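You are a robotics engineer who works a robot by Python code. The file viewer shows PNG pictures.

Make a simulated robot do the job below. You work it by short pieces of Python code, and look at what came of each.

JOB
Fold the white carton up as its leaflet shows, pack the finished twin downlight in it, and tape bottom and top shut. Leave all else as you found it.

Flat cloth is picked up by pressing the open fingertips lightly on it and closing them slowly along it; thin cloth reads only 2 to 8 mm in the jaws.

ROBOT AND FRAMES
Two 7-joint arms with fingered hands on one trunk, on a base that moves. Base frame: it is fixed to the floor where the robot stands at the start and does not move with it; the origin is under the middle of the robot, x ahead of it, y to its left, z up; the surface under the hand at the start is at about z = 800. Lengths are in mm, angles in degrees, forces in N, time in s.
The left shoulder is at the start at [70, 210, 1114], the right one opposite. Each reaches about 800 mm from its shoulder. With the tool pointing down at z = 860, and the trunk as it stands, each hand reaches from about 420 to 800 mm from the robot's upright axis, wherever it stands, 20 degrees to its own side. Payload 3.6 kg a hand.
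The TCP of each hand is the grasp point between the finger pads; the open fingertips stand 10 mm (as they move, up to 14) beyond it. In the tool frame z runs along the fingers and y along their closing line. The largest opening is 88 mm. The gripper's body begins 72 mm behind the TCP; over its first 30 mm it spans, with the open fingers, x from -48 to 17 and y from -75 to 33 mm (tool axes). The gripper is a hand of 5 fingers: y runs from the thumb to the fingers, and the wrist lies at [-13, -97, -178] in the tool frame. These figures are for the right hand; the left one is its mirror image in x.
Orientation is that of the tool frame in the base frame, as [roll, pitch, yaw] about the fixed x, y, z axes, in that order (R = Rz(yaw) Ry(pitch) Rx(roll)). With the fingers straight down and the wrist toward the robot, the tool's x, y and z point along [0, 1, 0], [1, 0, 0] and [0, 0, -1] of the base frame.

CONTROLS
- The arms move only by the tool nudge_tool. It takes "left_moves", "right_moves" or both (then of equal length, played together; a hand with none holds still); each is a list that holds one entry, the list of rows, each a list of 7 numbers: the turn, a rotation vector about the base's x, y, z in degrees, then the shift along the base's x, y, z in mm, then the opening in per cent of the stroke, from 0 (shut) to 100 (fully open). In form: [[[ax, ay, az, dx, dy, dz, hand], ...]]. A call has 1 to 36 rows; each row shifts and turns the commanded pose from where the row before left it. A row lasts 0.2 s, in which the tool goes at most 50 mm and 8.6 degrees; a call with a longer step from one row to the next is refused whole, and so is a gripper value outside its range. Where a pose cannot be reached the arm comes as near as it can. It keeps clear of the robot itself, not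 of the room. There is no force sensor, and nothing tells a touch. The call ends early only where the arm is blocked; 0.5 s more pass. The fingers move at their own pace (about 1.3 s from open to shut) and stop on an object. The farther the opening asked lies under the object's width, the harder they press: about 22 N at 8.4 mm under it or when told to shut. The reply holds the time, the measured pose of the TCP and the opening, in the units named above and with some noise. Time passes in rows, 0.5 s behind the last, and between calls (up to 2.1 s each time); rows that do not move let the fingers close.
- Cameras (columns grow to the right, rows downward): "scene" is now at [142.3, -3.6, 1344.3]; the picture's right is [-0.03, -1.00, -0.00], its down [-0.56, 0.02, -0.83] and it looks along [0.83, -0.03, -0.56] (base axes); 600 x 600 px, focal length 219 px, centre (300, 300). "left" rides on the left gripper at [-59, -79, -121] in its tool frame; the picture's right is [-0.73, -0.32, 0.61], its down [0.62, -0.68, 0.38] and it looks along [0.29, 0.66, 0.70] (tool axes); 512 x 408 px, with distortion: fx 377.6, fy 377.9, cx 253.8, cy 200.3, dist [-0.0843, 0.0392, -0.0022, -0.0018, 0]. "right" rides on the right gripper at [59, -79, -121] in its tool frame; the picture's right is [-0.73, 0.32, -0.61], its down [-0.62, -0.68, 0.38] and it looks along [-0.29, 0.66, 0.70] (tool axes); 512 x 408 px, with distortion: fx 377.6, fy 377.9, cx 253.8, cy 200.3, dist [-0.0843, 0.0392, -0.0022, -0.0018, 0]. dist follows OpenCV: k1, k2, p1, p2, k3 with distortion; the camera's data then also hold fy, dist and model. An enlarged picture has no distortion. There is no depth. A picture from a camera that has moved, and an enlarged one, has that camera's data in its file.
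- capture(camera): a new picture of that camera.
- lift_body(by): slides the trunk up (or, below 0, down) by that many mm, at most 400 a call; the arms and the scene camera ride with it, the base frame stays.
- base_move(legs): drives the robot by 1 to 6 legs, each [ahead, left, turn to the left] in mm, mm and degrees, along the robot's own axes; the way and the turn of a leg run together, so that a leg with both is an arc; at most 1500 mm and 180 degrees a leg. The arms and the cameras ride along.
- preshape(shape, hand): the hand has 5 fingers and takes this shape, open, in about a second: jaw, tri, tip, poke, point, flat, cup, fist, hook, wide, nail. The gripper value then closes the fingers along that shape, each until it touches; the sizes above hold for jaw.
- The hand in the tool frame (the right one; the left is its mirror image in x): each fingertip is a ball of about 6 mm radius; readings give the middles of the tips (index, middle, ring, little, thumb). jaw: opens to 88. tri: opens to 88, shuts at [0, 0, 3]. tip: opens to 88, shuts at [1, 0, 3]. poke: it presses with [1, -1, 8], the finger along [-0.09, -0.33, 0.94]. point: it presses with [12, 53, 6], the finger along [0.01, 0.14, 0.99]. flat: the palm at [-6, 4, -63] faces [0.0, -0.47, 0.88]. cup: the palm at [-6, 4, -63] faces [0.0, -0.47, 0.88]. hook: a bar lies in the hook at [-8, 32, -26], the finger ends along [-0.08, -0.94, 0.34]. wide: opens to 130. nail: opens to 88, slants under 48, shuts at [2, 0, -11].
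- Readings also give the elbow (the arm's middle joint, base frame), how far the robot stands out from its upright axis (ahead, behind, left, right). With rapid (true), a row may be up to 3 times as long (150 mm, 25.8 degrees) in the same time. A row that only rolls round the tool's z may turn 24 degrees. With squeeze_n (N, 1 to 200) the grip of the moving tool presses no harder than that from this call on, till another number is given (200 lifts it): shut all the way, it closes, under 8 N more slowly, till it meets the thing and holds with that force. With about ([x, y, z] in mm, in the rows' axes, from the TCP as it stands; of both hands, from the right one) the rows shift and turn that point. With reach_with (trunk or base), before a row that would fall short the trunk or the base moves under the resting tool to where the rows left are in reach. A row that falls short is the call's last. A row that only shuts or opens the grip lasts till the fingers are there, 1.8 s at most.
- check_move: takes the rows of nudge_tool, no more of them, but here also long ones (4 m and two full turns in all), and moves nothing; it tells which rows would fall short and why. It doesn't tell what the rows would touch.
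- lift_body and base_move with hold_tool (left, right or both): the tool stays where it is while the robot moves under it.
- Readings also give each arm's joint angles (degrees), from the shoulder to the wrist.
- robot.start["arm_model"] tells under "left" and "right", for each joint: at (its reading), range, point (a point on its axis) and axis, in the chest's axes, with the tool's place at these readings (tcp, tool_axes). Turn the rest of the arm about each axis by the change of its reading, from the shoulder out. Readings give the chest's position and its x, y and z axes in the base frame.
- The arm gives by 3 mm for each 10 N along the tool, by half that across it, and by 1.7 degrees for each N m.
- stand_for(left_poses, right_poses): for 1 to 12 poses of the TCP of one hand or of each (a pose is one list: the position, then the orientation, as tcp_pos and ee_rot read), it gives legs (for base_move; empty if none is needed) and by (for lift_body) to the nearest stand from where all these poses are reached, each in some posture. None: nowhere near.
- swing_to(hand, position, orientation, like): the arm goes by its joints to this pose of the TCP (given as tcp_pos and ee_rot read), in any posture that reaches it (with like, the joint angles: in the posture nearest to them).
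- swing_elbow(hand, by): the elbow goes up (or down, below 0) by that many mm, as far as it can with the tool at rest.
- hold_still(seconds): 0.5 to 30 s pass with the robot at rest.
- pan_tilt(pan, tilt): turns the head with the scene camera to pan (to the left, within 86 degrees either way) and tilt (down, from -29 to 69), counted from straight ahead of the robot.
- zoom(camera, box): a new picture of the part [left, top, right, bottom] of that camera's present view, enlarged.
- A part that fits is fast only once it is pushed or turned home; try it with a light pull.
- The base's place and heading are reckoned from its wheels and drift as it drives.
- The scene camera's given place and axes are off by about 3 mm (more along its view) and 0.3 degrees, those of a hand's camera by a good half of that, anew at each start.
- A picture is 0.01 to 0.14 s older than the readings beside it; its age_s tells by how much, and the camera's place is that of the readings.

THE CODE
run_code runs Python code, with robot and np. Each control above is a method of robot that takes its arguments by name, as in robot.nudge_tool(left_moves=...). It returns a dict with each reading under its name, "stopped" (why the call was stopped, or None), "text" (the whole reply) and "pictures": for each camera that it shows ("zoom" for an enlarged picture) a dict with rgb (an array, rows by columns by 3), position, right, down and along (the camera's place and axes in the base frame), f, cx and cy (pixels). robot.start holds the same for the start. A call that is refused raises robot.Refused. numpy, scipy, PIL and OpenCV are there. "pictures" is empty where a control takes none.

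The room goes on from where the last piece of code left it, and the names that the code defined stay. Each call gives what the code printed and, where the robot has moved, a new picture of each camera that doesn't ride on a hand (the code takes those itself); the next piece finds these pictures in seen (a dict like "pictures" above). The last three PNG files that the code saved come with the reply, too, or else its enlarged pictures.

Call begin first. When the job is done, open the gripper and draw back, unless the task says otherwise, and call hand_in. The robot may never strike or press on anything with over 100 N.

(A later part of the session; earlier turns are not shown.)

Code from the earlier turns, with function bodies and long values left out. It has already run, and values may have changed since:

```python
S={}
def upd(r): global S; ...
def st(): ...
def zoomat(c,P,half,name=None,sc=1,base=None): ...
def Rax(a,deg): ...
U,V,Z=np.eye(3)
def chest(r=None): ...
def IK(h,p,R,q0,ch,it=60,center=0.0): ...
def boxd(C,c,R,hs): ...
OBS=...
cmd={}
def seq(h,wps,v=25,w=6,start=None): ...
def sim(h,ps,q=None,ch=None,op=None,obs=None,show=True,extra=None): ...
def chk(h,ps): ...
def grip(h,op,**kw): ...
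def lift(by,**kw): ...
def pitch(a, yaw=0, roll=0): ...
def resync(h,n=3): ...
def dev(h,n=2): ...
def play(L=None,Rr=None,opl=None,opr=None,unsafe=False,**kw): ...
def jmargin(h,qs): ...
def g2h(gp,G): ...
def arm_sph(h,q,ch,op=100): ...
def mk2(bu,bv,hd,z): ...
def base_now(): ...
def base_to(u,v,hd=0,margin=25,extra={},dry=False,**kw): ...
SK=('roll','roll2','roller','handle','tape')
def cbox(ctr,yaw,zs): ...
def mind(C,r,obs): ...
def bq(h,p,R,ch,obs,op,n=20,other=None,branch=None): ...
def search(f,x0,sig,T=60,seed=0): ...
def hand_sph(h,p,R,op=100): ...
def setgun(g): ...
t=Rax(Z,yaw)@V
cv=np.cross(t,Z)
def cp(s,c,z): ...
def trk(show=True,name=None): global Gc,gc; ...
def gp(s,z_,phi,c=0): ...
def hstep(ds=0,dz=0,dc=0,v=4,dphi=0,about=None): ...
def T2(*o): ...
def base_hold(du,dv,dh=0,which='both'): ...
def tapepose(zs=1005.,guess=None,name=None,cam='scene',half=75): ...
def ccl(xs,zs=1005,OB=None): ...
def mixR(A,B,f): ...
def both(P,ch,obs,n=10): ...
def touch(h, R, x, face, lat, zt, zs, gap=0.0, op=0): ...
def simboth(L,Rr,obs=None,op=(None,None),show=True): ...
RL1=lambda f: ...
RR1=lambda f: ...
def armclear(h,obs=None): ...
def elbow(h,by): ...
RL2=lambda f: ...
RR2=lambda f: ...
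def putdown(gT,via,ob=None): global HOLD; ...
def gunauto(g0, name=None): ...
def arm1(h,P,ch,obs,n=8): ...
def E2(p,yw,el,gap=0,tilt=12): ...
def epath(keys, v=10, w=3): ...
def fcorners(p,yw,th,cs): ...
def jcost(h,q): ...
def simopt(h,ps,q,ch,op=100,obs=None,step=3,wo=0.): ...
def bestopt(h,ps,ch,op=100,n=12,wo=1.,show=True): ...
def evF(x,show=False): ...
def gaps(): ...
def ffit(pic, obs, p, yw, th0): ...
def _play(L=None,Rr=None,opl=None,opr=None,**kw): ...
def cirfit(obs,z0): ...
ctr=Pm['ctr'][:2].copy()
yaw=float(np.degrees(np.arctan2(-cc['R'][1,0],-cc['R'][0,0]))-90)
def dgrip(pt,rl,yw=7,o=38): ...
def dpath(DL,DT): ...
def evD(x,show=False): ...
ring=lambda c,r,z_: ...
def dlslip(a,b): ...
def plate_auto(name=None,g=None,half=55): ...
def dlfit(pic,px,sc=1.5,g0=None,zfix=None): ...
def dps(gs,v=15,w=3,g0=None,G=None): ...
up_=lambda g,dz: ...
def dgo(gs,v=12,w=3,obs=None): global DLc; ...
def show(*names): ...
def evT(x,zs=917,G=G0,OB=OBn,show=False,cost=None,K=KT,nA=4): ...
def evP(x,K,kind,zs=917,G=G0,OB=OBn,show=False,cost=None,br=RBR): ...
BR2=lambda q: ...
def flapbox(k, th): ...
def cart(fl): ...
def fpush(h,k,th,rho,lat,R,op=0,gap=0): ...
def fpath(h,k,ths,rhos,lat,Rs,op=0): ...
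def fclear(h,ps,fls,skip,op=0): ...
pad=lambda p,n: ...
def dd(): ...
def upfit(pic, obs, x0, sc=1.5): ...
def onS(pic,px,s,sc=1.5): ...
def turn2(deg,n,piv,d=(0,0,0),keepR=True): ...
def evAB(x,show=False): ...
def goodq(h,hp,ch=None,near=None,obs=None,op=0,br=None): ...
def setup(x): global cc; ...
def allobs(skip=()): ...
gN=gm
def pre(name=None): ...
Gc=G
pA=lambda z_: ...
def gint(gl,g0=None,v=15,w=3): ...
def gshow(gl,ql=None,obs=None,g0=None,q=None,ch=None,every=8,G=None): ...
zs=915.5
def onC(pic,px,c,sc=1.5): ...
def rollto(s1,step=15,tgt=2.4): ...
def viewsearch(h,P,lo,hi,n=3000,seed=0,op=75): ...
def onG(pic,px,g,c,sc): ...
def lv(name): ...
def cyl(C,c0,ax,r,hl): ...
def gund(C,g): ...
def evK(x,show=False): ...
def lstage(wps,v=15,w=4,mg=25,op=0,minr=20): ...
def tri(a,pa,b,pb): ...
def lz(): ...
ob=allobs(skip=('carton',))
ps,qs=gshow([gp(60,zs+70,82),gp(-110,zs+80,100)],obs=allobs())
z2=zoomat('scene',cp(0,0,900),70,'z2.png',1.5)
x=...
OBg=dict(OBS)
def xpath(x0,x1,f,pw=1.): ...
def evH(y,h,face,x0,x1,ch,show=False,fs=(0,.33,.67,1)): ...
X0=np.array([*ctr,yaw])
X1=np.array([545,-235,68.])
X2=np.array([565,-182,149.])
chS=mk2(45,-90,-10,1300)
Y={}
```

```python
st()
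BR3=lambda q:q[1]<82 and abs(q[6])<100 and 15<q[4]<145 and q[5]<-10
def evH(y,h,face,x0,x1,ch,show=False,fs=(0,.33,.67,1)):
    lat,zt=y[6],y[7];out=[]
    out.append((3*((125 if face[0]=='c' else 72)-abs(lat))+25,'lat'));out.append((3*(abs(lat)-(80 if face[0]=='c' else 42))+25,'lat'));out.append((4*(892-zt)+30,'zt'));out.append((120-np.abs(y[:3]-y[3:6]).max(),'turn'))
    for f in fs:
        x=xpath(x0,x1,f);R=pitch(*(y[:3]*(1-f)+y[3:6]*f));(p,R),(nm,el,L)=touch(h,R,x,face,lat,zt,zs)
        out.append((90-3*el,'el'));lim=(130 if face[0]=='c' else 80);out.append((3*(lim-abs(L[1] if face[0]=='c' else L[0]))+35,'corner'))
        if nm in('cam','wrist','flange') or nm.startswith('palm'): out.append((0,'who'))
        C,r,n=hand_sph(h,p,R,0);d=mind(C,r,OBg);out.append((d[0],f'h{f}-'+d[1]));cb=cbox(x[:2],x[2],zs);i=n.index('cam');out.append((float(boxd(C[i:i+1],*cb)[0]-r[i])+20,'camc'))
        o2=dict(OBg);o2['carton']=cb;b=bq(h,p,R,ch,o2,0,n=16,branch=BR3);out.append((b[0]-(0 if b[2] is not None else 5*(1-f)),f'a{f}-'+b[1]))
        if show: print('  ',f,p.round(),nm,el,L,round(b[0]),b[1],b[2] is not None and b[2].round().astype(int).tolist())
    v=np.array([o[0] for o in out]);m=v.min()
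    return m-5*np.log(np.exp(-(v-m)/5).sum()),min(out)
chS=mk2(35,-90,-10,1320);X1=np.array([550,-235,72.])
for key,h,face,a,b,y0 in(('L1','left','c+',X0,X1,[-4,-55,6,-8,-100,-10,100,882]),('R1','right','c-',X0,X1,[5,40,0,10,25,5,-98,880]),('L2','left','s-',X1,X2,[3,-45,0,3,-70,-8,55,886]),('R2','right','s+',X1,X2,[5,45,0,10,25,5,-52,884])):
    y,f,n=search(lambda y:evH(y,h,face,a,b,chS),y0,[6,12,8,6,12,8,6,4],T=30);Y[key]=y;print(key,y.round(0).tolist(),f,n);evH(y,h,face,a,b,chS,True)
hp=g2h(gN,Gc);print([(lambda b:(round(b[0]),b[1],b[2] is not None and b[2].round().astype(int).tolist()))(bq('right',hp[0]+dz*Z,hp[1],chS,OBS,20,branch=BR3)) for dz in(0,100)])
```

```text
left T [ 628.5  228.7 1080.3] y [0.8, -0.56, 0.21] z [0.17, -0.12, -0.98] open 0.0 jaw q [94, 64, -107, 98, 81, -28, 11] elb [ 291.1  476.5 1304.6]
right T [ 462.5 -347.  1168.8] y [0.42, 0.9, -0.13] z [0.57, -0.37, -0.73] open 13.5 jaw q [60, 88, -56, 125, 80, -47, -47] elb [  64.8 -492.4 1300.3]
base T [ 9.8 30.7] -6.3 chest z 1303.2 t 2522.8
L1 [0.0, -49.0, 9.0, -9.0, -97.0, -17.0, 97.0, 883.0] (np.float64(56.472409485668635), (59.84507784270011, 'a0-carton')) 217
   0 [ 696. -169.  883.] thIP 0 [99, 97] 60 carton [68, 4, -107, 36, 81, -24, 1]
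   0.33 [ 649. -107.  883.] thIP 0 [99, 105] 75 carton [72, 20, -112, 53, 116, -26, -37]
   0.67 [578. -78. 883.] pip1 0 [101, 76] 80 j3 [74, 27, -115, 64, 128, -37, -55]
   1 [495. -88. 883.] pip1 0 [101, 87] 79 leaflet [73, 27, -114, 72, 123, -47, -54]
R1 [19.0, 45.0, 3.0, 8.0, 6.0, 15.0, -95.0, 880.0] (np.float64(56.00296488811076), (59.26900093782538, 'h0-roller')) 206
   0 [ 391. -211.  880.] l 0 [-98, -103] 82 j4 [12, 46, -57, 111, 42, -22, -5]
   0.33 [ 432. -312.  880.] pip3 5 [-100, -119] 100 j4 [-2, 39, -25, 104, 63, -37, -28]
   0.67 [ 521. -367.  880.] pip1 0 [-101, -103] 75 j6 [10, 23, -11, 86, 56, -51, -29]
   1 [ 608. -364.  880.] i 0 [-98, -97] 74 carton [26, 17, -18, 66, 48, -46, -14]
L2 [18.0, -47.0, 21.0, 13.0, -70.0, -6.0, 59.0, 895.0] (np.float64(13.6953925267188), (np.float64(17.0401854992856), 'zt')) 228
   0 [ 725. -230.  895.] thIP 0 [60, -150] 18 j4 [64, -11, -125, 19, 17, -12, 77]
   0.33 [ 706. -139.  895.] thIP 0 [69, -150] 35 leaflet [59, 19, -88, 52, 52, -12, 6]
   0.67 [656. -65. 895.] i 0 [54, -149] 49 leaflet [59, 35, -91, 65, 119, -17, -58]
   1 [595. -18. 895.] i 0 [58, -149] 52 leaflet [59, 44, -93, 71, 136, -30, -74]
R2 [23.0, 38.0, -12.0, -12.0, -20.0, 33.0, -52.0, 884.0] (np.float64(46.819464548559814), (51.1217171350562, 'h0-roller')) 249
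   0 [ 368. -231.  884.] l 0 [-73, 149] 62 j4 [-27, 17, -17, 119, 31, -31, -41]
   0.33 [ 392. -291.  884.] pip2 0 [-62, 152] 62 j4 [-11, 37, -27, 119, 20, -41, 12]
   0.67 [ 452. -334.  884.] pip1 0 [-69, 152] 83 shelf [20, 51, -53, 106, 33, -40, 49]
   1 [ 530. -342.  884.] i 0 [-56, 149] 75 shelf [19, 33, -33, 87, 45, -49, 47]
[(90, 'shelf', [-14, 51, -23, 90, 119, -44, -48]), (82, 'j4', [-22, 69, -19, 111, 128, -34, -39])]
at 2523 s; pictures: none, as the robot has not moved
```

```python
chS=mk2(35,-90,-10,1320);X1=np.array([545,-235,84.])
for key,h,face,a,b in(('L1','left','c+',X0,X1),('R1','right','c-',X0,X1),('L2','left','s-',X1,X2),('R2','right','s+',X1,X2)):
    y0=Y[key].copy()
    if key=='L2': y0=np.array([5,-50,8,5,-70,-8,56,884.])
    if key=='R2': y0=np.array([15,45,0,8,15,12,-52,882.])
    y,f,n=search(lambda y:evH(y,h,face,a,b,chS),y0,[4,8,6,4,8,6,4,3],T=25);Y[key]=y;print(key,y.round(0).tolist(),f,n);evH(y,h,face,a,b,chS,True)
gT=gN;g1=gp(-190,zs+70,100);via=(gN[0]+[30,-25,110],mixR(gN[1],g1[1],0.25))
ps,qs=gshow([g1,via,(gN[0]+[0,0,40],gN[1])],obs=allobs(),every=6)
```

```text
L1 [1.0, -51.0, 9.0, -5.0, -107.0, -21.0, 98.0, 884.0] (np.float64(54.47143366188415), (60.0, 'a0-j4')) 180
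   0 [ 697. -168.  884.] thIP 0 [99, 99] 60 j4 [68, 5, -107, 36, 87, -22, -6]
   0.33 [ 639. -100.  884.] i 0 [98, 92] 78 carton [73, 22, -113, 54, 128, -28, -51]
   0.67 [555. -73. 884.] pip1 0 [101, 81] 70 j5 [74, 28, -115, 64, 136, -42, -67]
   1 [461. -95. 884.] pip3 0 [101, 62] 70 j6 [72, 25, -113, 72, 128, -53, -64]
R1 [20.0, 44.0, 1.0, 5.0, 9.0, 14.0, -94.0, 879.0] (np.float64(55.698645690755015), (59.78092556388776, 'h0-roller')) 195
   0 [ 392. -211.  879.] l 0 [-98, -103] 80 j4 [11, 46, -58, 112, 29, -22, 6]
   0.33 [ 439. -319.  879.] pip3 5 [-100, -119] 100 shelf [0, 39, -26, 103, 59, -38, -26]
   0.67 [ 537. -369.  879.] pip1 0 [-101, -103] 70 j6 [14, 22, -13, 82, 54, -53, -29]
   1 [ 628. -348.  879.] i 0 [-98, -97] 74 carton [39, 23, -41, 58, 58, -40, -6]
L2 [10.0, -31.0, 6.0, -1.0, -77.0, -3.0, 58.0, 886.0] (np.float64(47.921966461269996), (np.float64(52.26181230101929), 'zt')) 195
   0 [ 712. -194.  886.] thIP 0 [62, -150] 52 j4 [65, 0, -106, 33, 43, -23, 51]
   0.33 [ 686. -120.  886.] thIP 0 [67, -150] 65 carton [71, 19, -112, 54, 75, -15, 15]
   0.67 [647. -58. 886.] pip1 0 [40, -152] 75 j3 [74, 29, -117, 62, 130, -19, -48]
   1 [601.  -9. 886.] pip1 0 [44, -152] 65 leaflet [62, 39, -92, 67, 112, -41, -57]
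R2 [14.0, 45.0, -29.0, 3.0, 13.0, 6.0, -54.0, 882.0] (np.float64(48.994683329980624), (52.006395109678365, 'h0-roll2')) 196
   0 [ 373. -271.  882.] l 0 [-71, 149] 58 j4 [-27, 18, -16, 121, 17, -32, -44]
   0.33 [ 403. -315.  882.] pip2 3 [-51, 152] 65 j4 [-18, 19, -12, 118, 23, -46, -33]
   0.67 [ 457. -345.  882.] pip1 0 [-54, 152] 90 shelf [19, 50, -53, 107, 24, -39, 24]
   1 [ 527. -350.  882.] pip1 0 [-68, 152] 80 j6 [19, 33, -34, 90, 40, -49, 6]
right 39 rows; unreachable [] 0 | clear {'table': (38, 'held', 38), 'shelf': (30, 'wrist', 26), 'carton': (22, 'held', 19)} | q [1, 75, -48, 80, 163, -51, -71]
 jm (1, 5) [[59, 91, -57, 125, 82, -43, -50], [58, 104, -63, 122, 102, -31, -66], [57, 101, -64, 116, 113, -37, -62], [55, 98, -68, 111, 124, -39, -60], [52, 96, -75, 106, 137, -40, -61], [48, 93, -83, 101, 154, -40, -68], [3, 81, -48, 86, 163, -47, -72]]
at 2523 s; pictures: none, as the robot has not moved
```

```python
b0=np.r_[base_now()[0],base_now()[1],chest()[0][2]];b1=np.array([-68,-72,-12,b0[3]])
qR=np.array(S['right_joint angles']);qL=np.array(S['left_joint angles']);mR=mL=(999,)
for f in np.linspace(0,1,10):
    ch=mk2(*(b0*(1-f)+b1*f));qR,e,a=IK('right',*cmd['right'],qR,ch);C,r,n=arm_sph('right',qR,ch,20);mR=min(mR,mind(C,r,allobs()));C,r,n=arm_sph('left',qL,ch,0);mL=min(mL,mind(C,r,allobs()))
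print(mR,mL,qR.round());assert mR[0]>30 and mL[0]>40
base_hold(*(b1-b0)[:3],'right');resync('left');print(armclear('left'),armclear('right'));trk()
upd(robot.pan_tilt(pan=-10,tilt=48))
ps,qs=gshow([g1,via,(gN[0]+[0,0,40],gN[1])],obs=allobs(),every=6)
```

```text
(94.79863417883735, 'shelf') (116.4529878480349, 'leaflet') [ 69.  50. -60. 112.  61. -64. -36.]
None
left moved [ -63.8 -157.    -1.1]
right moved [ 2.7  2.  -0.1]
left T [ 564.6   71.7 1079.2] y [0.74, -0.64, 0.21] z [0.16, -0.13, -0.98] open 0.0 jaw q [94, 64, -107, 98, 80, -28, 12] elb [ 249.1  351.5 1306.4]
right T [ 465.2 -345.  1168.7] y [0.41, 0.9, -0.13] z [0.57, -0.37, -0.74] open 14.3 jaw q [68, 50, -59, 112, 61, -64, -36] elb [ 107.7 -544.  1236. ]
base T [-71.4 -66.5] -11.4 chest z 1303.6 t 2526.1
{} {}
turn [-3.5 -0.5 13.3] pinch [-7.3  1.1  3.6] | roller [-121.5   -0.7  987. ] phi 95.6 axis t,z [ 2.3 -1.3] | [34, 8, 0, 11, 15, 0.21] 14.0 [15, 13, 10, 11, -15]
right 39 rows; unreachable [] 0 | clear {'table': (38, 'held', 38), 'shelf': (25, 'wrist', 25), 'carton': (22, 'held', 19)} | q [21, 57, -52, 82, 133, -44, -43]
 jm (19, 6) [[67, 54, -58, 113, 62, -62, -37], [60, 67, -54, 117, 71, -53, -38], [58, 66, -54, 111, 81, -54, -33], [54, 66, -54, 106, 91, -52, -28], [47, 67, -55, 103, 101, -47, -26], [37, 66, -55, 99, 113, -42, -27], [24, 60, -53, 87, 128, -42, -39]]
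at 2529 s; pictures: scene
```

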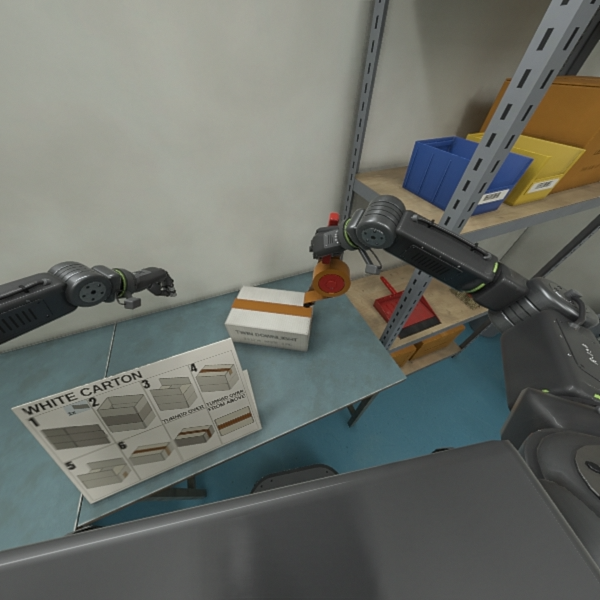

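```python
ob=allobs();g1=gp(-175,zs+75,100,-25);via=(gN[0]+[25,-10,130],mixR(gN[1],g1[1],0.3))
ps,qs=gshow([g1,(g1[0]*0.5+via[0]*0.5,mixR(via[1],g1[1],0.5))],obs=ob);play(None,ps);trk();print(armclear('right'))
ps,qs=gshow([via],obs=ob);play(None,ps);trk();print(armclear('right'))
ps,qs=gshow([(gN[0]+[0,0,60],gN[1])],obs=ob);play(None,ps);trk();print(armclear('right'))
putdown(gN,[(gN[0]+[0,0,40],gN[1])],ob)
gN=gunauto(gN,'g.png');setgun(gN);st()
```

```text
right 16 rows; unreachable [] 0 | clear {'carton': (40, 'held', 15)} | q [56, 66, -53, 114, 83, -54, -22]
 jm (19, 6) [[66, 54, -58, 115, 62, -62, -36], [60, 66, -54, 120, 72, -56, -28]]
 off right [3.  2.3 0.4] [-0.1 -0.1  0.2]
turn [-4.4  5.1 11.9] pinch [-0.8  2.9 -0.5] | roller [-143.1  -92.8  972.3] phi 113.9 axis t,z [-10.9 -24.4] | [34, 3, 0, 11, 16, 0.22] 14.3 [15, 14, 12, 10, -15]
{'shelf': (79, 'fa4')}
right 14 rows; unreachable [] 0 | clear {'shelf': (43, 'wrist', 10), 'carton': (36, 'held', 1)} | q [38, 66, -52, 105, 110, -43, -24]
 jm (28, 6) [[54, 65, -53, 113, 83, -53, -22], [45, 66, -53, 107, 99, -47, -22]]
 off right [ 4.2  3.1 -0.2] [ 0.  -0.  -0.3]
turn [-3.4  5.6 11.2] pinch [-0.6  4.9 -0.1] | roller [ -98.1 -189.2  957.2] phi 147.7 axis t,z [ -7.4 -50.4] | [34, 8, 0, 11, 16, 0.27] 14.4 [15, 14, 11, 10, -15]
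{'shelf': (47, 'wrist')}
right 11 rows; unreachable [] 0 | clear {'table': (58, 'held', 10), 'shelf': (35, 'wrist', 3), 'carton': (64, 'held', 0)} | q [17, 53, -47, 78, 135, -48, -43]
 jm (29, 5) [[34, 64, -51, 102, 111, -42, -26], [20, 56, -48, 84, 131, -46, -40]]
 off right [ 4.   3.7 -0.4] [ 0.  -0.  -0.4]
turn [-4.   5.8 11.6] pinch [-0.5  3.9  1.7] | roller [ -97.2 -212.   885.9] phi 179.8 axis t,z [ -0.5 -57.3] | [34, 8, 0, 11, 16, 0.29] 14.3 [15, 14, 11, 10, -15]
{'table': (67, 'l'), 'shelf': (51, 'wrist')}
 off right [4.  3.4 0.5] [-0.2 -0.  -0.5]
 q [16, 49, -45, 73, 133, -50, -46] to left (376, 'gun', 'i', 0) {'table': (38, 'held', 1)}
turn [-3.7  5.9 11.5] pinch [-0.5  4.7  1.2] | roller [ -99.6 -214.3  869.3] phi 179.7 axis t,z [ -0.  -57.3] | [34, 7, 0, 11, 16, 0.29] 15.0 [15, 14, 11, 10, -15]
 off right [3.6 3.9 0.2] [ 0.1 -0.1 -0.3]
 q [17, 45, -45, 66, 133, -52, -50] to left (384, 'gun', 'i', 0) {}
turn [-3.8  6.  11.5] pinch [0.1 5.8 0.9] | roller [ -99.9 -214.9  847.2] phi 179.9 axis t,z [ -0.  -57.3] | [34, 8, 0, 11, 16, 0.31] 15.0 [15, 14, 11, 10, -15]
 off right [ 2.6  4.7 -0.4] [ 0.   0.  -0.4]
 q [17, 42, -45, 61, 133, -54, -52] to left (395, 'gun', 'i', 0) {}
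turn [-4.1  5.9 11.4] pinch [2.8 5.2 0.8] | roller [-100.1 -213.7  832.4] phi -180.0 axis t,z [ -0.1 -57.3] | [34, 8, 0, 11, 16, 0.34] 15.0 [15, 14, 11, 10, -15]
[802.9 803.2 802.9]
 off right [3.1 4.4 1. ] [ 0.   0.  -0.4]
turn [-5.5  5.8 12. ] pinch [ 1.1  4.5 -0. ] | roller [ -97.8 -212.4  830.5] phi -179.9 axis t,z [ -0.9 -57.3] | [34, 8, 0, 11, 16, 0.35] 15.1 [16, 14, 11, 10, -15]
 off right [3.3 4.5 0.7] [-0.2  0.  -0.3]
 off right [3.2 4.5 0.6] [-0.2  0.  -0.3]
turn [-5.5  5.3 11.9] pinch [-0.7  4.   1.1] | roller [ -96.2 -213.8  830. ] phi -179.6 axis t,z [ -0.8 -57.3] | [34, 8, 0, 11, 14, 0.3] 45.5 [29, 29, 29, 31, -30]
 off right [3.6 3.4 0.2] [ 0.1  0.1 -0.4]
 off right [2.6 5.1 1. ] [ 0.   0.2 -0.4]
gun [ 320.5 -165.   829. ] -84.9 dist 119.5 fit 0.92 0.95
left T [ 564.8   69.8 1081. ] y [0.74, -0.64, 0.21] z [0.16, -0.13, -0.98] open 0.0 jaw q [90, 63, -107, 97, 78, -25, 12] elb [ 256.4  346.8 1319. ]
right T [ 286.1 -353.   924.5] y [0.96, 0.26, 0.07] z [-0.16, 0.78, -0.6] open 45.5 jaw q [13, 57, -44, 87, 134, -46, -39] elb [ -34.2 -538.9 1155.9]
base T [-71.4 -66.4] -11.4 chest z 1327.4 t 2548.2
at 2548 s; pictures: scene, g.png
```

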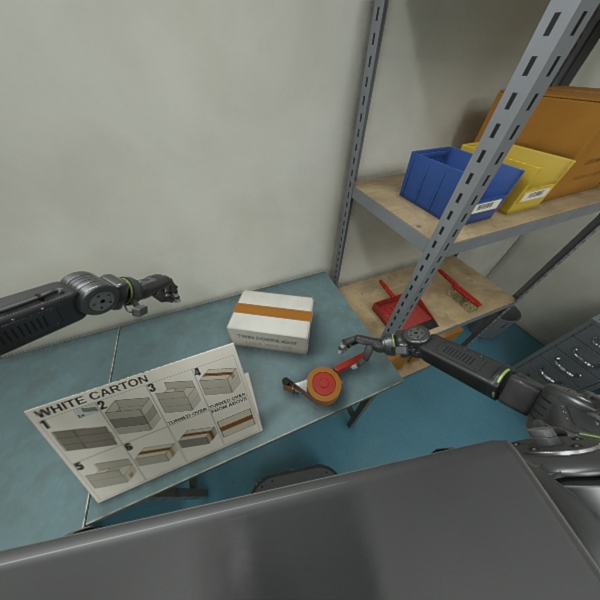

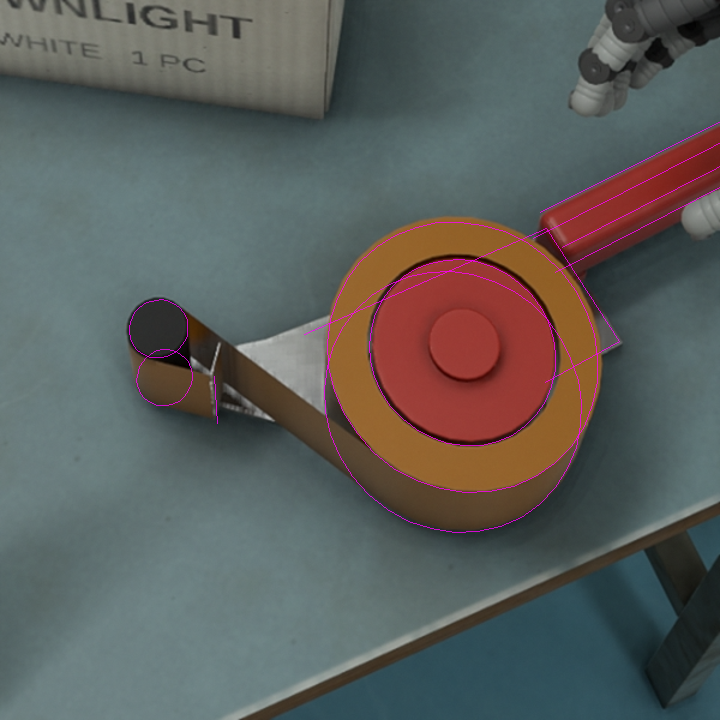

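```python
resync('right');grip('right',0);OBg=dict(OBS)
ps=seq('right',[(np.array([330,-290,1020.]),pitch(12,35,10))],20,5);qs,_,_=sim('right',ps,obs=allobs());print(jmargin('right',qs),chk('right',ps)[:40])
play(None,ps);print(armclear('right'))
base_to(35,-90,-10);upd(robot.pan_tilt(pan=-6,tilt=52));print(armclear('left'),armclear('right'))
x=tapepose(915.5,name='t.png');print(ctr,yaw)
```

```text
right 9 rows; unreachable [] 0 | clear {'shelf': (64, 'wrist', 0), 'roll': (67, 'r', 0), 'handle': (66, 'l', 0)} | q [37, 63, -59, 120, 70, -36, 3]
(24, 4) every row is in reach
right fingertips a
{}
base clear {('right', 'shelf'): (54, 'fa2')}
left T [ 664.8   61.  1081. ] y [0.76, -0.62, 0.21] z [0.16, -0.13, -0.98] open 0.0 jaw q [90, 63, -107, 97, 78, -25, 13] elb [ 349.3  327.4 1319.6]
right T [ 438.7 -307.8 1020.1] y [0.79, 0.58, 0.21] z [0.07, 0.26, -0.96] open 0.1 jaw q [36, 63, -59, 120, 70, -35, 2] elb [ 122.2 -586.1 1209.1]
base T [ 34.6 -89.3] -10.5 chest z 1327.9 t 2556.4
{} {'shelf': (55, 'fa2')}
tape pose [ 554.4 -198.2  -30.6] fill 0.92 s [-141.3  141.1] c [-22.6  22.6]
[ 553.6 -197.7] -30.656214381496035
at 2557 s; pictures: scene, t.png
```

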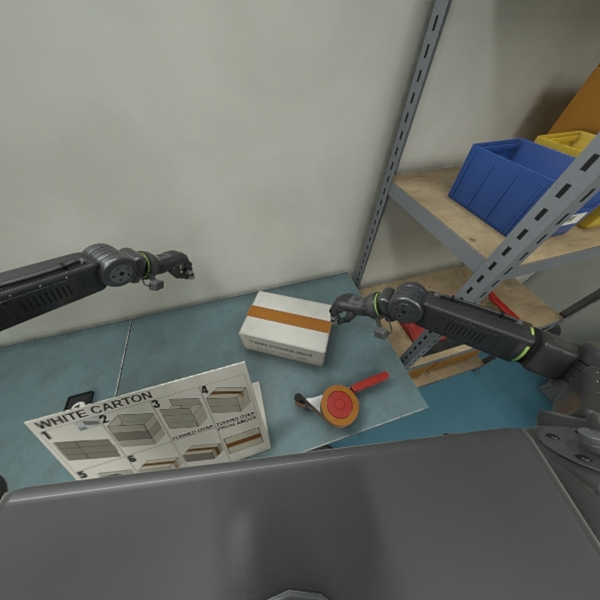

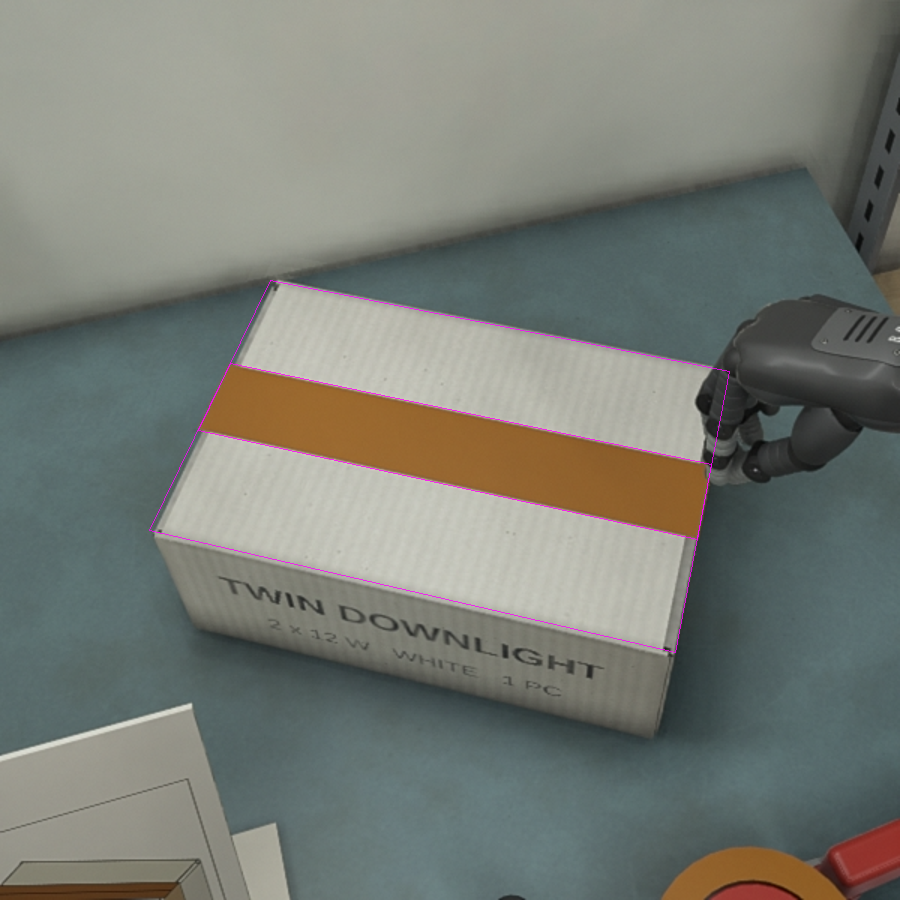

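```python
setup(x);X0=x.copy()
def hpath(h,face,y,x0,x1,n,gap=0.):
    return [touch(h,pitch(*(y[:3]*(1-f)+y[3:6]*f)),xpath(x0,x1,f),face,y[6],y[7],zs,gap)[0] for f in np.linspace(0,1,n+1)]
def spinplan(k,faces,x0,x1,n):
    Ls=hpath('left',faces[0],Y['L'+k],x0,x1,n);Rs=hpath('right',faces[1],Y['R'+k],x0,x1,n)
    aL=hpath('left',faces[0],Y['L'+k],x0,x1,1,13)[0];aR=hpath('right',faces[1],Y['R'+k],x0,x1,1,13)[0]
    return Ls,Rs,aL,aR
elbow('right',-50);resync('right');resync('left')
Ls,Rs,aL,aR=spinplan('1',('c+','c-'),X0,X1,48)
Lp=seq('left',[(aL[0]+[0,0,100],aL[1]),aL],20,5);Rp=seq('right',[(aR[0]+[0,0,100],aR[1]),aR],20,5);n=max(len(Lp),len(Rp))
simboth(Lp,Rp,obs=allobs());simboth(pad(Lp,n)+Ls,pad(Rp,n)+Rs);print(chk('left',Lp+Ls)[:150],chk('right',Rp+Rs)[:150])
print(ccl([xpath(X0,X1,f) for f in np.linspace(0,1,12)],zs))
```

```text
right q [20, 56, -38, 120, 69, -46, -4] {'shelf': (65, 'fa3')}
left 18 rows; unreachable [] 0 | clear {'wall': (59, 'pip3', 13), 'leaflet': (60, 'elbow', 17), 'carton': (4, 'thMCP', 17)} | q [64, -1, -97, 21, 94, -24, -25]
right 12 rows; unreachable [] 0 | clear {'table': (69, 'th', 11), 'roll': (65, 'thMCP', 11), 'roll2': (59, 'thIP', 11), 'roller': (47, 'th', 11), 'tape': (58, 'thIP', 11), 'carton': (14, 'l', 10)} | q [3, 41, -50, 112, 34, -24, -6]
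  jm (9, 4) (14, 4) mutual (173, 'cam', 'pp2')
left 67 rows; unreachable [] 0 | clear {'table': (69, 'r', 63), 'wall': (59, 'pip3', 13), 'leaflet': (56, 'elbow', 65)} | q [60, 28, -95, 72, 111, -61, -59]
right 67 rows; unreachable [] 0 | clear {'table': (67, 'r', 64), 'shelf': (33, 'fa2', 51), 'roll': (65, 'thMCP', 11), 'roll2': (59, 'thIP', 11), 'roller': (47, 'th', 11), 'tape': (58, 'thIP', 11)} | q [43, 25, -54, 56, 66, -34, -3]
  jm (9, 4) (14, 4) mutual (158, 'cam', 'pp2')
every row is in reach
left fingertips at the last pose, as now bent (base frame): [[466.0, -15.0, 884.0], [479.0, -15.0, 880.0], [494.0, -18.0, 877.0] every row is in reach
right fingertips at the last pose, as now bent (base frame): [[677.0, -230.0, 876.0], [679.0, -241.0, 874.0], [686.0, -257.0, 87
(52, 'roller')
at 2562 s; pictures: scene
```

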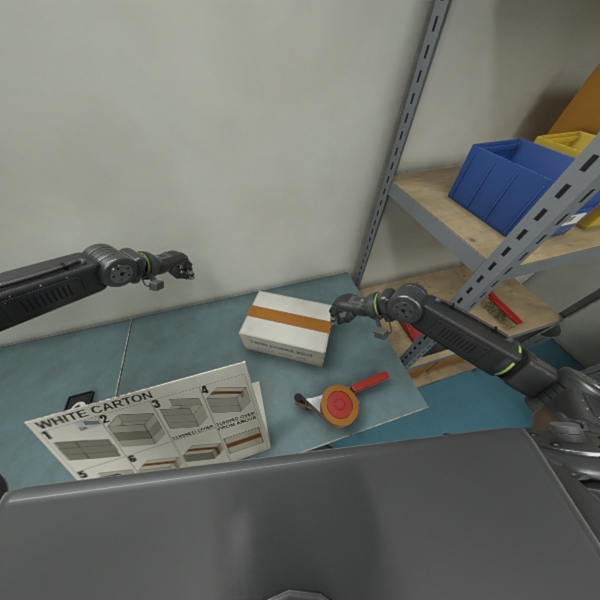

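```python
def topgap(h,ps,x0,x1):
    m=(999,)
    for (p,R),f in zip(ps,np.linspace(0,1,len(ps))):
        x=xpath(x0,x1,f);C,r,n=hand_sph(h,p,R,0);cb=cbox(x[:2],x[2],zs);L=(C-cb[0])@cb[1];dh=np.linalg.norm(np.maximum(np.abs(L[:,:2])-cb[2][:2],0),axis=1);dz=C[:,2]-zs;k=dz>dh*0.7
        d=np.where(k,np.hypot(dh,dz)-r,999);m=min(m,(round(d.min(),1),n[d.argmin()],round(f,2)))
    return m
for y in([1,-51,9,-5,-107,-21,98,884],[0,-62,9,-5,-107,-21,98,886],[-3,-62,9,-5,-107,-21,98,887],[0,-70,9,-5,-107,-21,98,886]):
    y=np.array(y,float);print(y,topgap('left',hpath('left','c+',y,X0,X1,16),X0,X1),evH(y,'left','c+',X0,X1,mk2(34.6,-89.3,-10.5,1315)))
print(topgap('right',Rs,X0,X1))
```

```text
[   1.  -51.    9.   -5. -107.  -21.   98.  884.] (np.float64(0.4), 'pp2', np.float64(1.0)) (np.float64(-33.000000118664296), (-33, 'el'))
[   0.  -62.    9.   -5. -107.  -21.   98.  886.] (np.float64(1.7), 'pp2', np.float64(1.0)) (np.float64(44.075071202215085), (45.0, 'a0-j4'))
[  -3.  -62.    9.   -5. -107.  -21.   98.  887.] (np.float64(2.4), 'pp2', np.float64(1.0)) (np.float64(34.73565764957118), (35.0, 'a0-j4'))
[   0.  -70.    9.   -5. -107.  -21.   98.  886.] (np.float64(1.7), 'pp2', np.float64(1.0)) (np.float64(17.495248742741303), (17.5, 'a0-j4'))
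(np.float64(10.0), 'pp1', np.float64(0.88))
at 2562 s; pictures: none, as the robot has not moved
```

```python
chS=mk2(34.6,-89.3,-10.5,1315)
def evH2(y,h,face,a,b):
    e=evH(y,h,face,a,b,chS);g=topgap(h,hpath(h,face,y,a,b,8),a,b);return min(e,(25+3*g[0],g))if False else ((min(e[0],22+3*g[0])),(e[1],g))
y,f,n=search(lambda y:evH2(y,'left','c+',X0,X1),[0,-60,9,4,-105,-15,98,886],[3,5,4,3,5,4,4,2],T=25);Y['L1']=y;print(y.round(0).tolist(),f,n)
Ls,Rs,aL,aR=spinplan('1',('c+','c-'),X0,X1,48)
Lp=seq('left',[(aL[0]+[0,0,100],aL[1]),aL],20,5);Rp=seq('right',[(aR[0]+[0,0,100],aR[1]),aR],20,5);n=max(len(Lp),len(Rp))
simboth(Lp,Rp,obs=allobs());simboth(pad(Lp,n)+Ls,pad(Rp,n)+Rs);print(chk('left',Lp+Ls)[:50])
```

```text
[-7.0, -58.0, 16.0, 3.0, -104.0, -16.0, 95.0, 888.0] (np.float64(44.129565764370966), ((np.float64(45.46555114021976), 'zt'), (np.float64(7.4), 'thMCP', np.float64(0.0)))) 257
left 19 rows; unreachable [] 0 | clear {'wall': (64, 'pip3', 13), 'leaflet': (64, 'elbow', 18), 'carton': (10, 'thMCP', 18)} | q [65, -9, -100, 11, 92, -31, -33]
right 12 rows; unreachable [] 0 | clear {'table': (69, 'th', 11), 'roll': (65, 'thMCP', 11), 'roll2': (59, 'thIP', 11), 'roller': (47, 'th', 11), 'tape': (58, 'thIP', 11), 'carton': (14, 'l', 10)} | q [3, 41, -50, 112, 34, -24, -6]
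  jm (-1, 4) (14, 4) mutual (165, 'cam', 'pp2')
left 68 rows; unreachable [] 0 | clear {'wall': (64, 'pip3', 13), 'leaflet': (51, 'elbow', 67)} | q [58, 32, -93, 76, 116, -53, -65]
right 68 rows; unreachable [] 0 | clear {'table': (67, 'r', 65), 'shelf': (33, 'fa2', 52), 'roll': (65, 'thMCP', 11), 'roll2': (59, 'thIP', 11), 'roller': (47, 'th', 11), 'tape': (58, 'thIP', 11)} | q [43, 25, -54, 56, 66, -34, -3]
  jm (-1, 4) (14, 4) mutual (152, 'cam', 'pp2')
every row is in reach
left fingertips at the last
at 2562 s; pictures: scene
```

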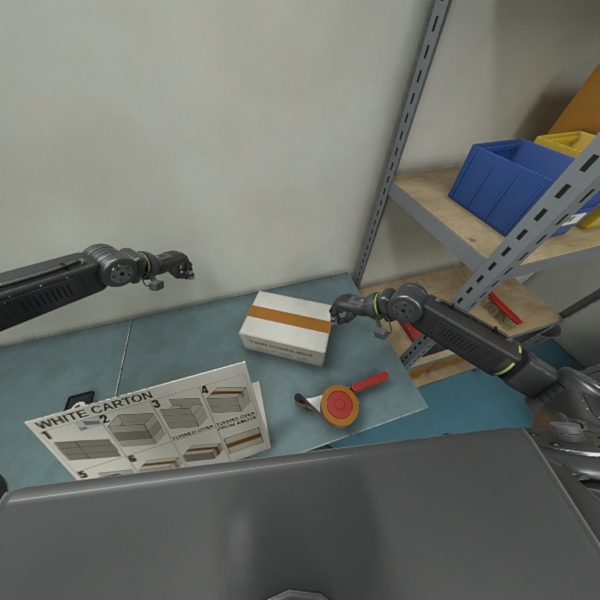

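```python
lift(-20);resync('left');resync('right')
Lp=seq('left',[(aL[0]+[0,0,100],aL[1])],20,5);Rp=seq('right',[(aR[0]+[0,0,100],aR[1])],20,5);simboth(Lp,Rp,obs=allobs())
play(Lp,Rp);print(armclear('left'),armclear('right'))
Lp=seq('left',[aL],15,5);Rp=seq('right',[aR],15,5);n=max(len(Lp),len(Rp));simboth(pad(Lp,n)+Ls,pad(Rp,n)+Rs)
play(Lp,Rp);print(armclear('left'),armclear('right'));st();dl0=dev('left');dr0=dev('right')
z2=zoomat('scene',np.r_[ctr,930.],100,'z2.png',1.3)
```

```text
left 13 rows; unreachable [] 0 | clear {'wall': (64, 'pip3', 12), 'carton': (69, 'i', 12)} | q [83, 9, -108, 51, 81, -40, -1]
right 6 rows; unreachable [] 0 | clear {'carton': (62, 'r', 4)} | q [6, 46, -42, 133, 34, -44, 5]
  jm (32, 2) (11, 4) mutual (168, 'cam', 'pp2')
 off left [1.3 1.5 1.8] [-0.1 -0.  -0.3]
{'wall': (66, 'pip3')} {}
left 56 rows; unreachable [] 0 | clear {'wall': (64, 'pip3', 0), 'leaflet': (42, 'elbow', 55)} | q [61, 34, -93, 80, 115, -54, -62]
right 56 rows; unreachable [] 0 | clear {'table': (67, 'r', 52), 'shelf': (32, 'fa2', 41), 'roll': (65, 'thMCP', 6), 'roll2': (59, 'thIP', 6), 'roller': (47, 'th', 6), 'tape': (58, 'thIP', 6)} | q [42, 26, -50, 61, 61, -38, 1]
  jm (15, 4) (13, 4) mutual (152, 'cam', 'pp2')
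 off left [1.6 2.1 2. ] [-0.   0.1 -0.3]
{'wall': (64, 'pip3'), 'leaflet': (70, 'elbow')} {'table': (72, 'th'), 'roll': (67, 'thMCP'), 'roll2': (61, 'thIP'), 'roller': (48, 'th'), 'tape': (60, 'th')}
left T [ 707.2 -175.7  890.1] y [0.53, -0.84, -0.13] z [0.17, 0.25, -0.95] open 0.0 jaw q [70, 1, -105, 31, 84, -33, -16] elb [ 416.    26.4 1196.3]
right T [ 382.5 -206.   878.5] y [0.68, 0.65, 0.34] z [0.23, 0.25, -0.94] open 0.1 jaw q [3, 42, -48, 116, 33, -28, -3] elb [  60.4 -504.  1067.4]
base T [ 34.5 -89.3] -10.5 chest z 1308.6 t 2571.8
at 2574 s; pictures: scene, z2.png
```

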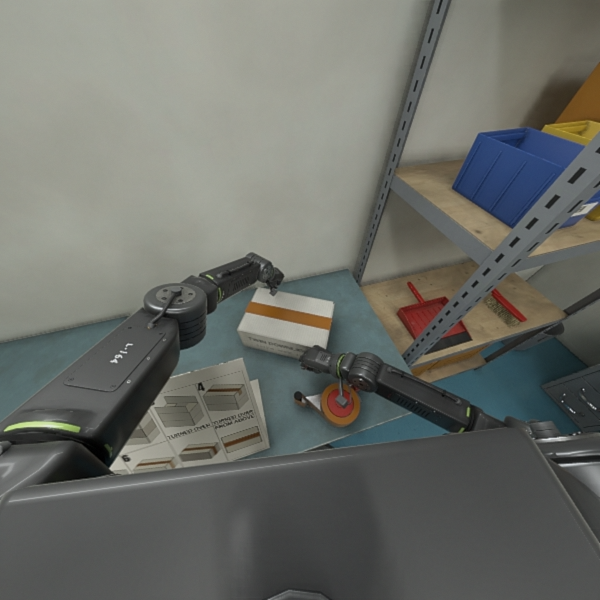

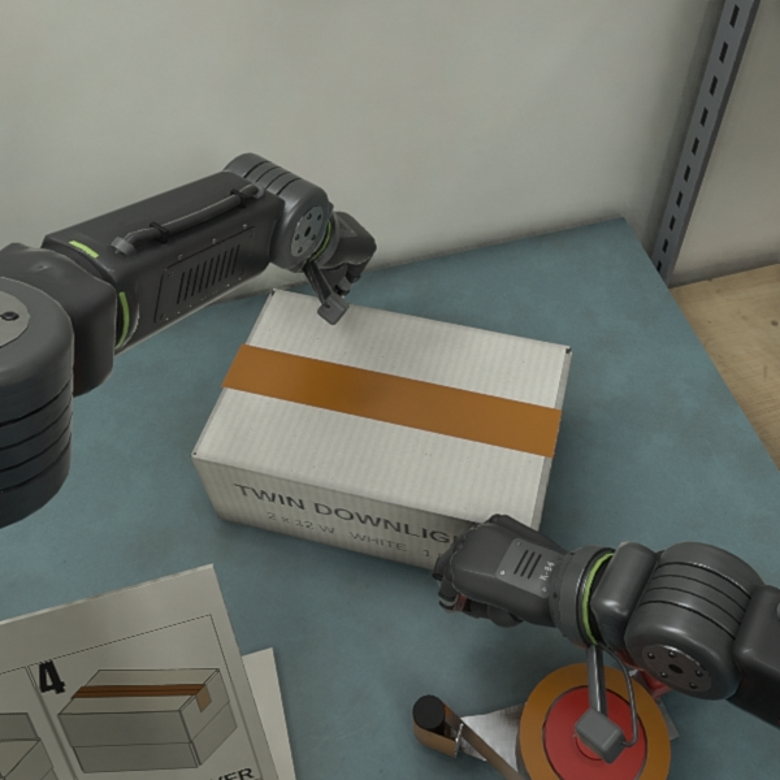

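```python
def runstroke(Ls,Rs,x0,x1,i0=0,chunk=8,stop=None):
    n=len(Ls)-1
    if i0==0: play(seq('left',[Ls[0]],6),seq('right',[Rs[0]],6))
    i=i0
    while i<(stop or n):
        j=min(i+chunk,stop or n);play(Ls[i+1:j+1],Rs[i+1:j+1]);i=j
        a=dev('left',1);b=dev('right',1);fl=np.linalg.norm(a[0]-dl0[0]);fr=np.linalg.norm(b[0]-dr0[0]);cl=armclear('left');cr=armclear('right')
        ml=min([v[0] for k,v in cl.items()]+[99]);mr=min([v[0] for k,v in cr.items()]+[99])
        print(i,'dev %.1f %.1f'%(fl,fr),{k:v for k,v in cl.items() if v[0]<55},{k:v for k,v in cr.items() if v[0]<55},np.round(S['left_joint angles']).astype(int).tolist(),np.round(S['right_joint angles']).astype(int).tolist())
        if fl>5.5 or fr>5.5 or ml<28 or mr<22: print('stop');break
    return i
i=runstroke(Ls,Rs,X0,X1,stop=24)
x=tapepose(915.5,guess=xpath(X0,X1,i/48),name='t.png');print(xpath(X0,X1,i/48))
```

```text
off left [2.9 2.4 3. ] [ 0.   0.  -0.3]
 off left [2.4 1.8 1.7] [-0.   0.2 -0.1]
8 dev 0.9 0.7 {} {} [72, 17, -106, 54, 88, -30, -19] [8, 50, -48, 113, 44, -24, -3]
16 dev 1.8 2.6 {} {} [70, 27, -100, 65, 95, -32, -33] [14, 52, -49, 106, 54, -24, -4]
 off left [2.4 2.3 1. ] [0.1 0.  0.2]
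24 dev 0.8 1.1 {} {'shelf': (46, 'fa3')} [66, 33, -95, 70, 103, -38, -47] [22, 50, -51, 96, 64, -27, -8]
tape pose [ 544.4 -202.6   27.5] fill 0.93 s [-141.   153.8] c [-22.7  22.6]
[ 549.7 -216.6   26.7]
at 2585 s; pictures: scene, t.png
```

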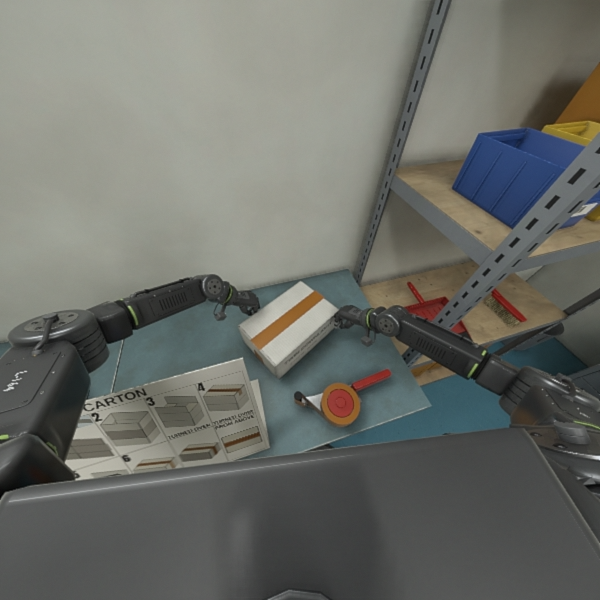

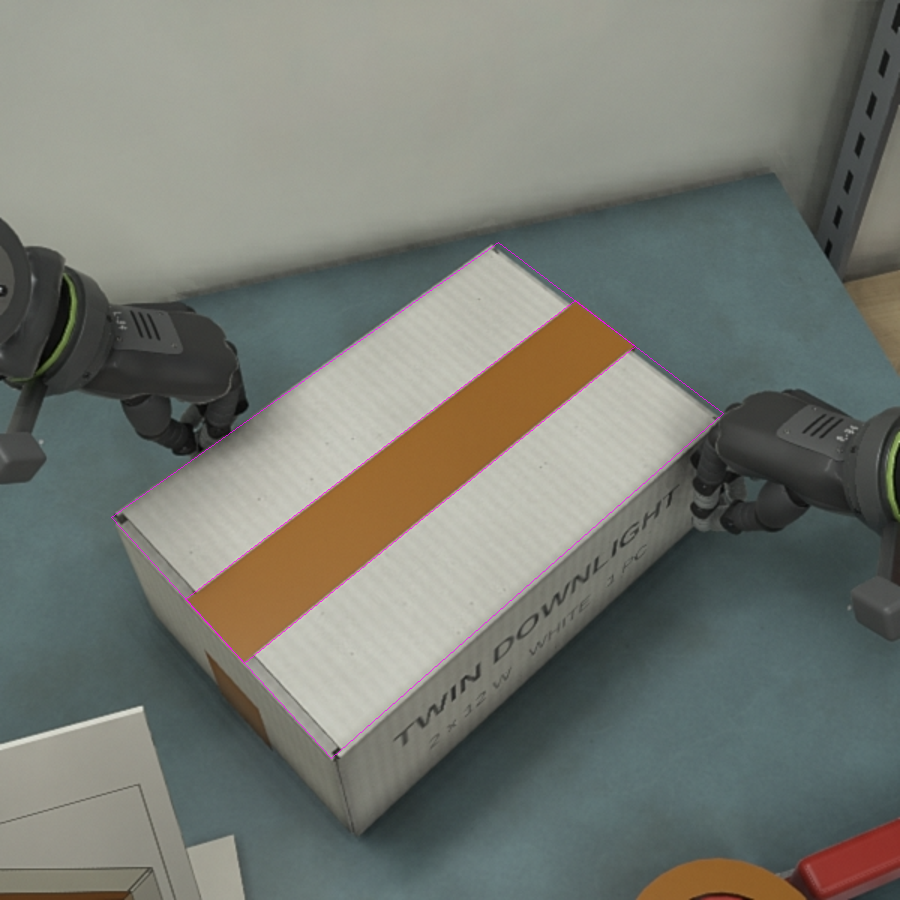

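```python
Y0={k:v.copy() for k,v in Y.items()}
for k in('L1','R1'): Y[k]=Y0[k].copy();Y[k][:3]=(Y0[k][:3]+Y0[k][3:6])/2
Xm=x.copy();X1=np.array([548,-228,84.])
Ls,Rs,aL,aR=spinplan('1',('c+','c-'),Xm,X1,24)
cvm=Rax(Z,Xm[2])@U
play(seq('left',[(cmd['left'][0]+6*cvm,None),(Ls[0][0]+6*cvm,Ls[0][1])],6),seq('right',[(cmd['right'][0]-6*cvm,None),(Rs[0][0]-6*cvm,Rs[0][1])],6))
simboth(Ls,Rs)
i=runstroke(Ls,Rs,Xm,X1,chunk=6)
x=tapepose(915.5,guess=xpath(Xm,X1,i/24),name='t.png');print(xpath(Xm,X1,i/24))
```

```text
off left [1.7 2.3 2.5] [0.1 0.  0.2]
left 25 rows; unreachable [] 0 | clear {'leaflet': (45, 'elbow', 24)} | q [61, 35, -94, 80, 117, -54, -64]
right 25 rows; unreachable [] 0 | clear {'table': (67, 'r', 21), 'shelf': (39, 'fa2', 9)} | q [42, 25, -50, 61, 60, -38, 2]
  jm (27, 6) (43, 6) mutual (179, 'k2', 'cam')
 off left [1.5 2.4 0.8] [ 0.1 -0.1  0.2]
 off left [1.7 2.  2.6] [ 0.1 -0.   0.2]
6 dev 1.4 1.4 {} {'shelf': (43, 'fa2')} [64, 39, -94, 76, 108, -42, -54] [27, 44, -50, 90, 63, -32, -5]
 off left [2.3 2.6 1.9] [-0.1  0.   0.2]
12 dev 1.1 1.0 {} {'shelf': (41, 'fa2')} [62, 40, -92, 79, 111, -46, -59] [32, 39, -50, 80, 63, -35, -3]
18 dev 0.9 0.6 {'leaflet': (51, 'elbow')} {'shelf': (47, 'fa1')} [61, 38, -93, 80, 114, -50, -62] [37, 32, -50, 70, 62, -37, -2]
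 off left [0.3 2.3 0.9] [-0.1  0.2  0.1]
 off right [ 1.8 -1.3 -2.3] [ 0.2 -0.1  0.1]
24 dev 1.7 1.8 {'leaflet': (44, 'elbow')} {} [60, 36, -93, 81, 116, -54, -63] [42, 25, -50, 61, 60, -38, 1]
tape pose [ 534.3 -227.6   84.7] fill 0.93 s [-141.   141.1] c [-22.6  22.6]
[ 548. -228.   84.]
at 2598 s; pictures: scene, t.png
```

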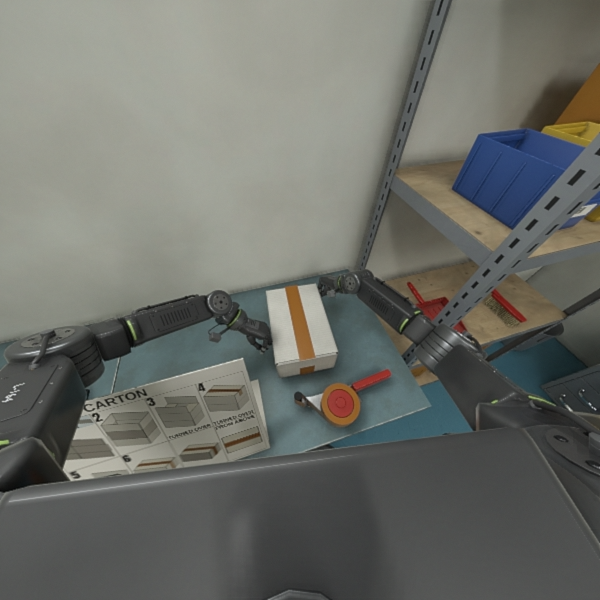

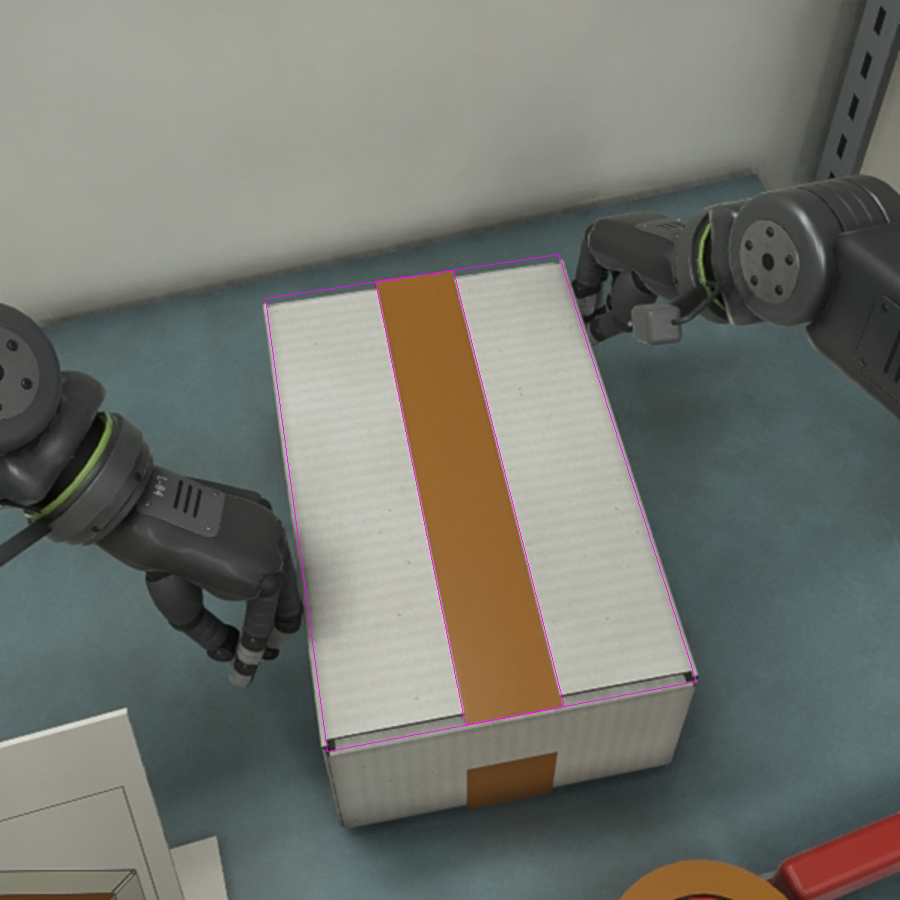

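```python
setup(x);X1=x.copy();X2=np.array([562,-183,149.]);chS=chest()
for key,h,face in(('L2','left','s-'),('R2','right','s+')):
    y,f,n=search(lambda y:evH2(y,h,face,X1,X2),Y[key],[4,6,5,4,6,5,3,2],T=30);Y[key]=y;print(key,y.round(0).tolist(),f,n);evH(y,h,face,X1,X2,chS,True)
Ls,Rs,aL,aR=spinplan('2',('s-','s+'),X1,X2,32)
pL=cmd['left'][0];pR=cmd['right'][0]
Lp=seq('left',[(pL+14*cv,None),(pL+16*cv+[15,0,105],None),(aL[0]+[0,0,100],aL[1]),aL],20,5);Rp=seq('right',[(pR-14*cv,None),(pR-14*cv+[-25,0,105],None),(aR[0]+[0,0,105],aR[1]),aR],20,5);n=max(len(Lp),len(Rp))
simboth(Lp,Rp,obs=allobs());simboth(pad(Lp,n)+Ls,pad(Rp,n)+Rs);print(chk('left',Lp+Ls)[:50],chk('right',Rp+Rs)[:50]);print(ccl([xpath(X1,X2,f) for f in np.linspace(0,1,12)],zs))
```

```text
L2 [-6.0, -56.0, 16.0, -5.0, -90.0, 1.0, 59.0, 888.0] (np.float64(44.038916805701255), ((np.float64(44.88145445217333), 'zt'), (np.float64(7.4), 'thMCP', np.float64(0.0)))) 206
   0 [ 697. -184.  888.] thIP 0 [62, -150] 55 j4 [70, 1, -105, 34, 79, -32, -8]
   0.33 [ 678. -113.  888.] pip1 0 [36, -152] 76 carton [74, 18, -111, 53, 97, -28, -27]
   0.67 [648. -49. 888.] pip1 0 [41, -152] 78 j3 [77, 29, -116, 62, 123, -30, -57]
   1 [600.  -5. 888.] pip1 0 [50, -152] 66 leaflet [64, 41, -92, 70, 108, -46, -65]
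R2 [15.0, 48.0, -32.0, 2.0, 10.0, 1.0, -53.0, 884.0] (np.float64(38.70880759668618), ((40.0481815840037, 'h0-roll2'), (np.float64(8.3), 'pip3', np.float64(0.25)))) 226
   0 [ 364. -265.  884.] l 0 [-69, 149] 50 j4 [-30, 18, -17, 124, 15, -31, -47]
   0.33 [ 396. -310.  884.] pip2 12 [-48, 152] 55 j4 [-20, 19, -13, 122, 17, -46, -32]
   0.67 [ 451. -344.  884.] pip1 0 [-51, 152] 75 j6 [1, 36, -29, 112, 20, -51, 4]
   1 [ 522. -352.  884.] pip1 0 [-66, 152] 65 j6 [18, 32, -34, 96, 29, -55, 13]
left 25 rows; unreachable [] 0 | clear {'wall': (59, 'pip3', 19), 'leaflet': (43, 'elbow', 0), 'carton': (9, 'thMCP', 24)} | q [67, -6, -99, 18, 87, -33, -24]
right 27 rows; unreachable [(20, 10, 1)] 1 | clear {'table': (67, 'r', 0), 'shelf': (26, 'fa1', 6), 'roll': (38, 'th', 26), 'roll2': (30, 'th', 26), 'tape': (35, 'th', 26), 'carton': (13, 'l', 26)} | q [-2, 51, -60, 125, -34, -39, 33]
  jm (6, 4) (1, 4) mutual (155, 'k1', 'pp1')
left 60 rows; unreachable [] 0 | clear {'wall': (59, 'pip3', 19), 'leaflet': (43, 'elbow', 0)} | q [64, 41, -92, 70, 108, -46, -65]
right 60 rows; unreachable [(20, 10, 1)] 1 | clear {'table': (67, 'r', 0), 'shelf': (26, 'fa1', 6), 'roll': (38, 'th', 26), 'roll2': (30, 'th', 26), 'tape': (35, 'th', 26)} | q [32, 43, -56, 96, 31, -47, 31]
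  jm (4, 4) (1, 4) mutual (155, 'k1', 'pp1')
every row is in reach
left fingertips at the last  right hand would fall short: row 13 (row 13: joint
(47, 'roller')
at 2598 s; pictures: scene
```

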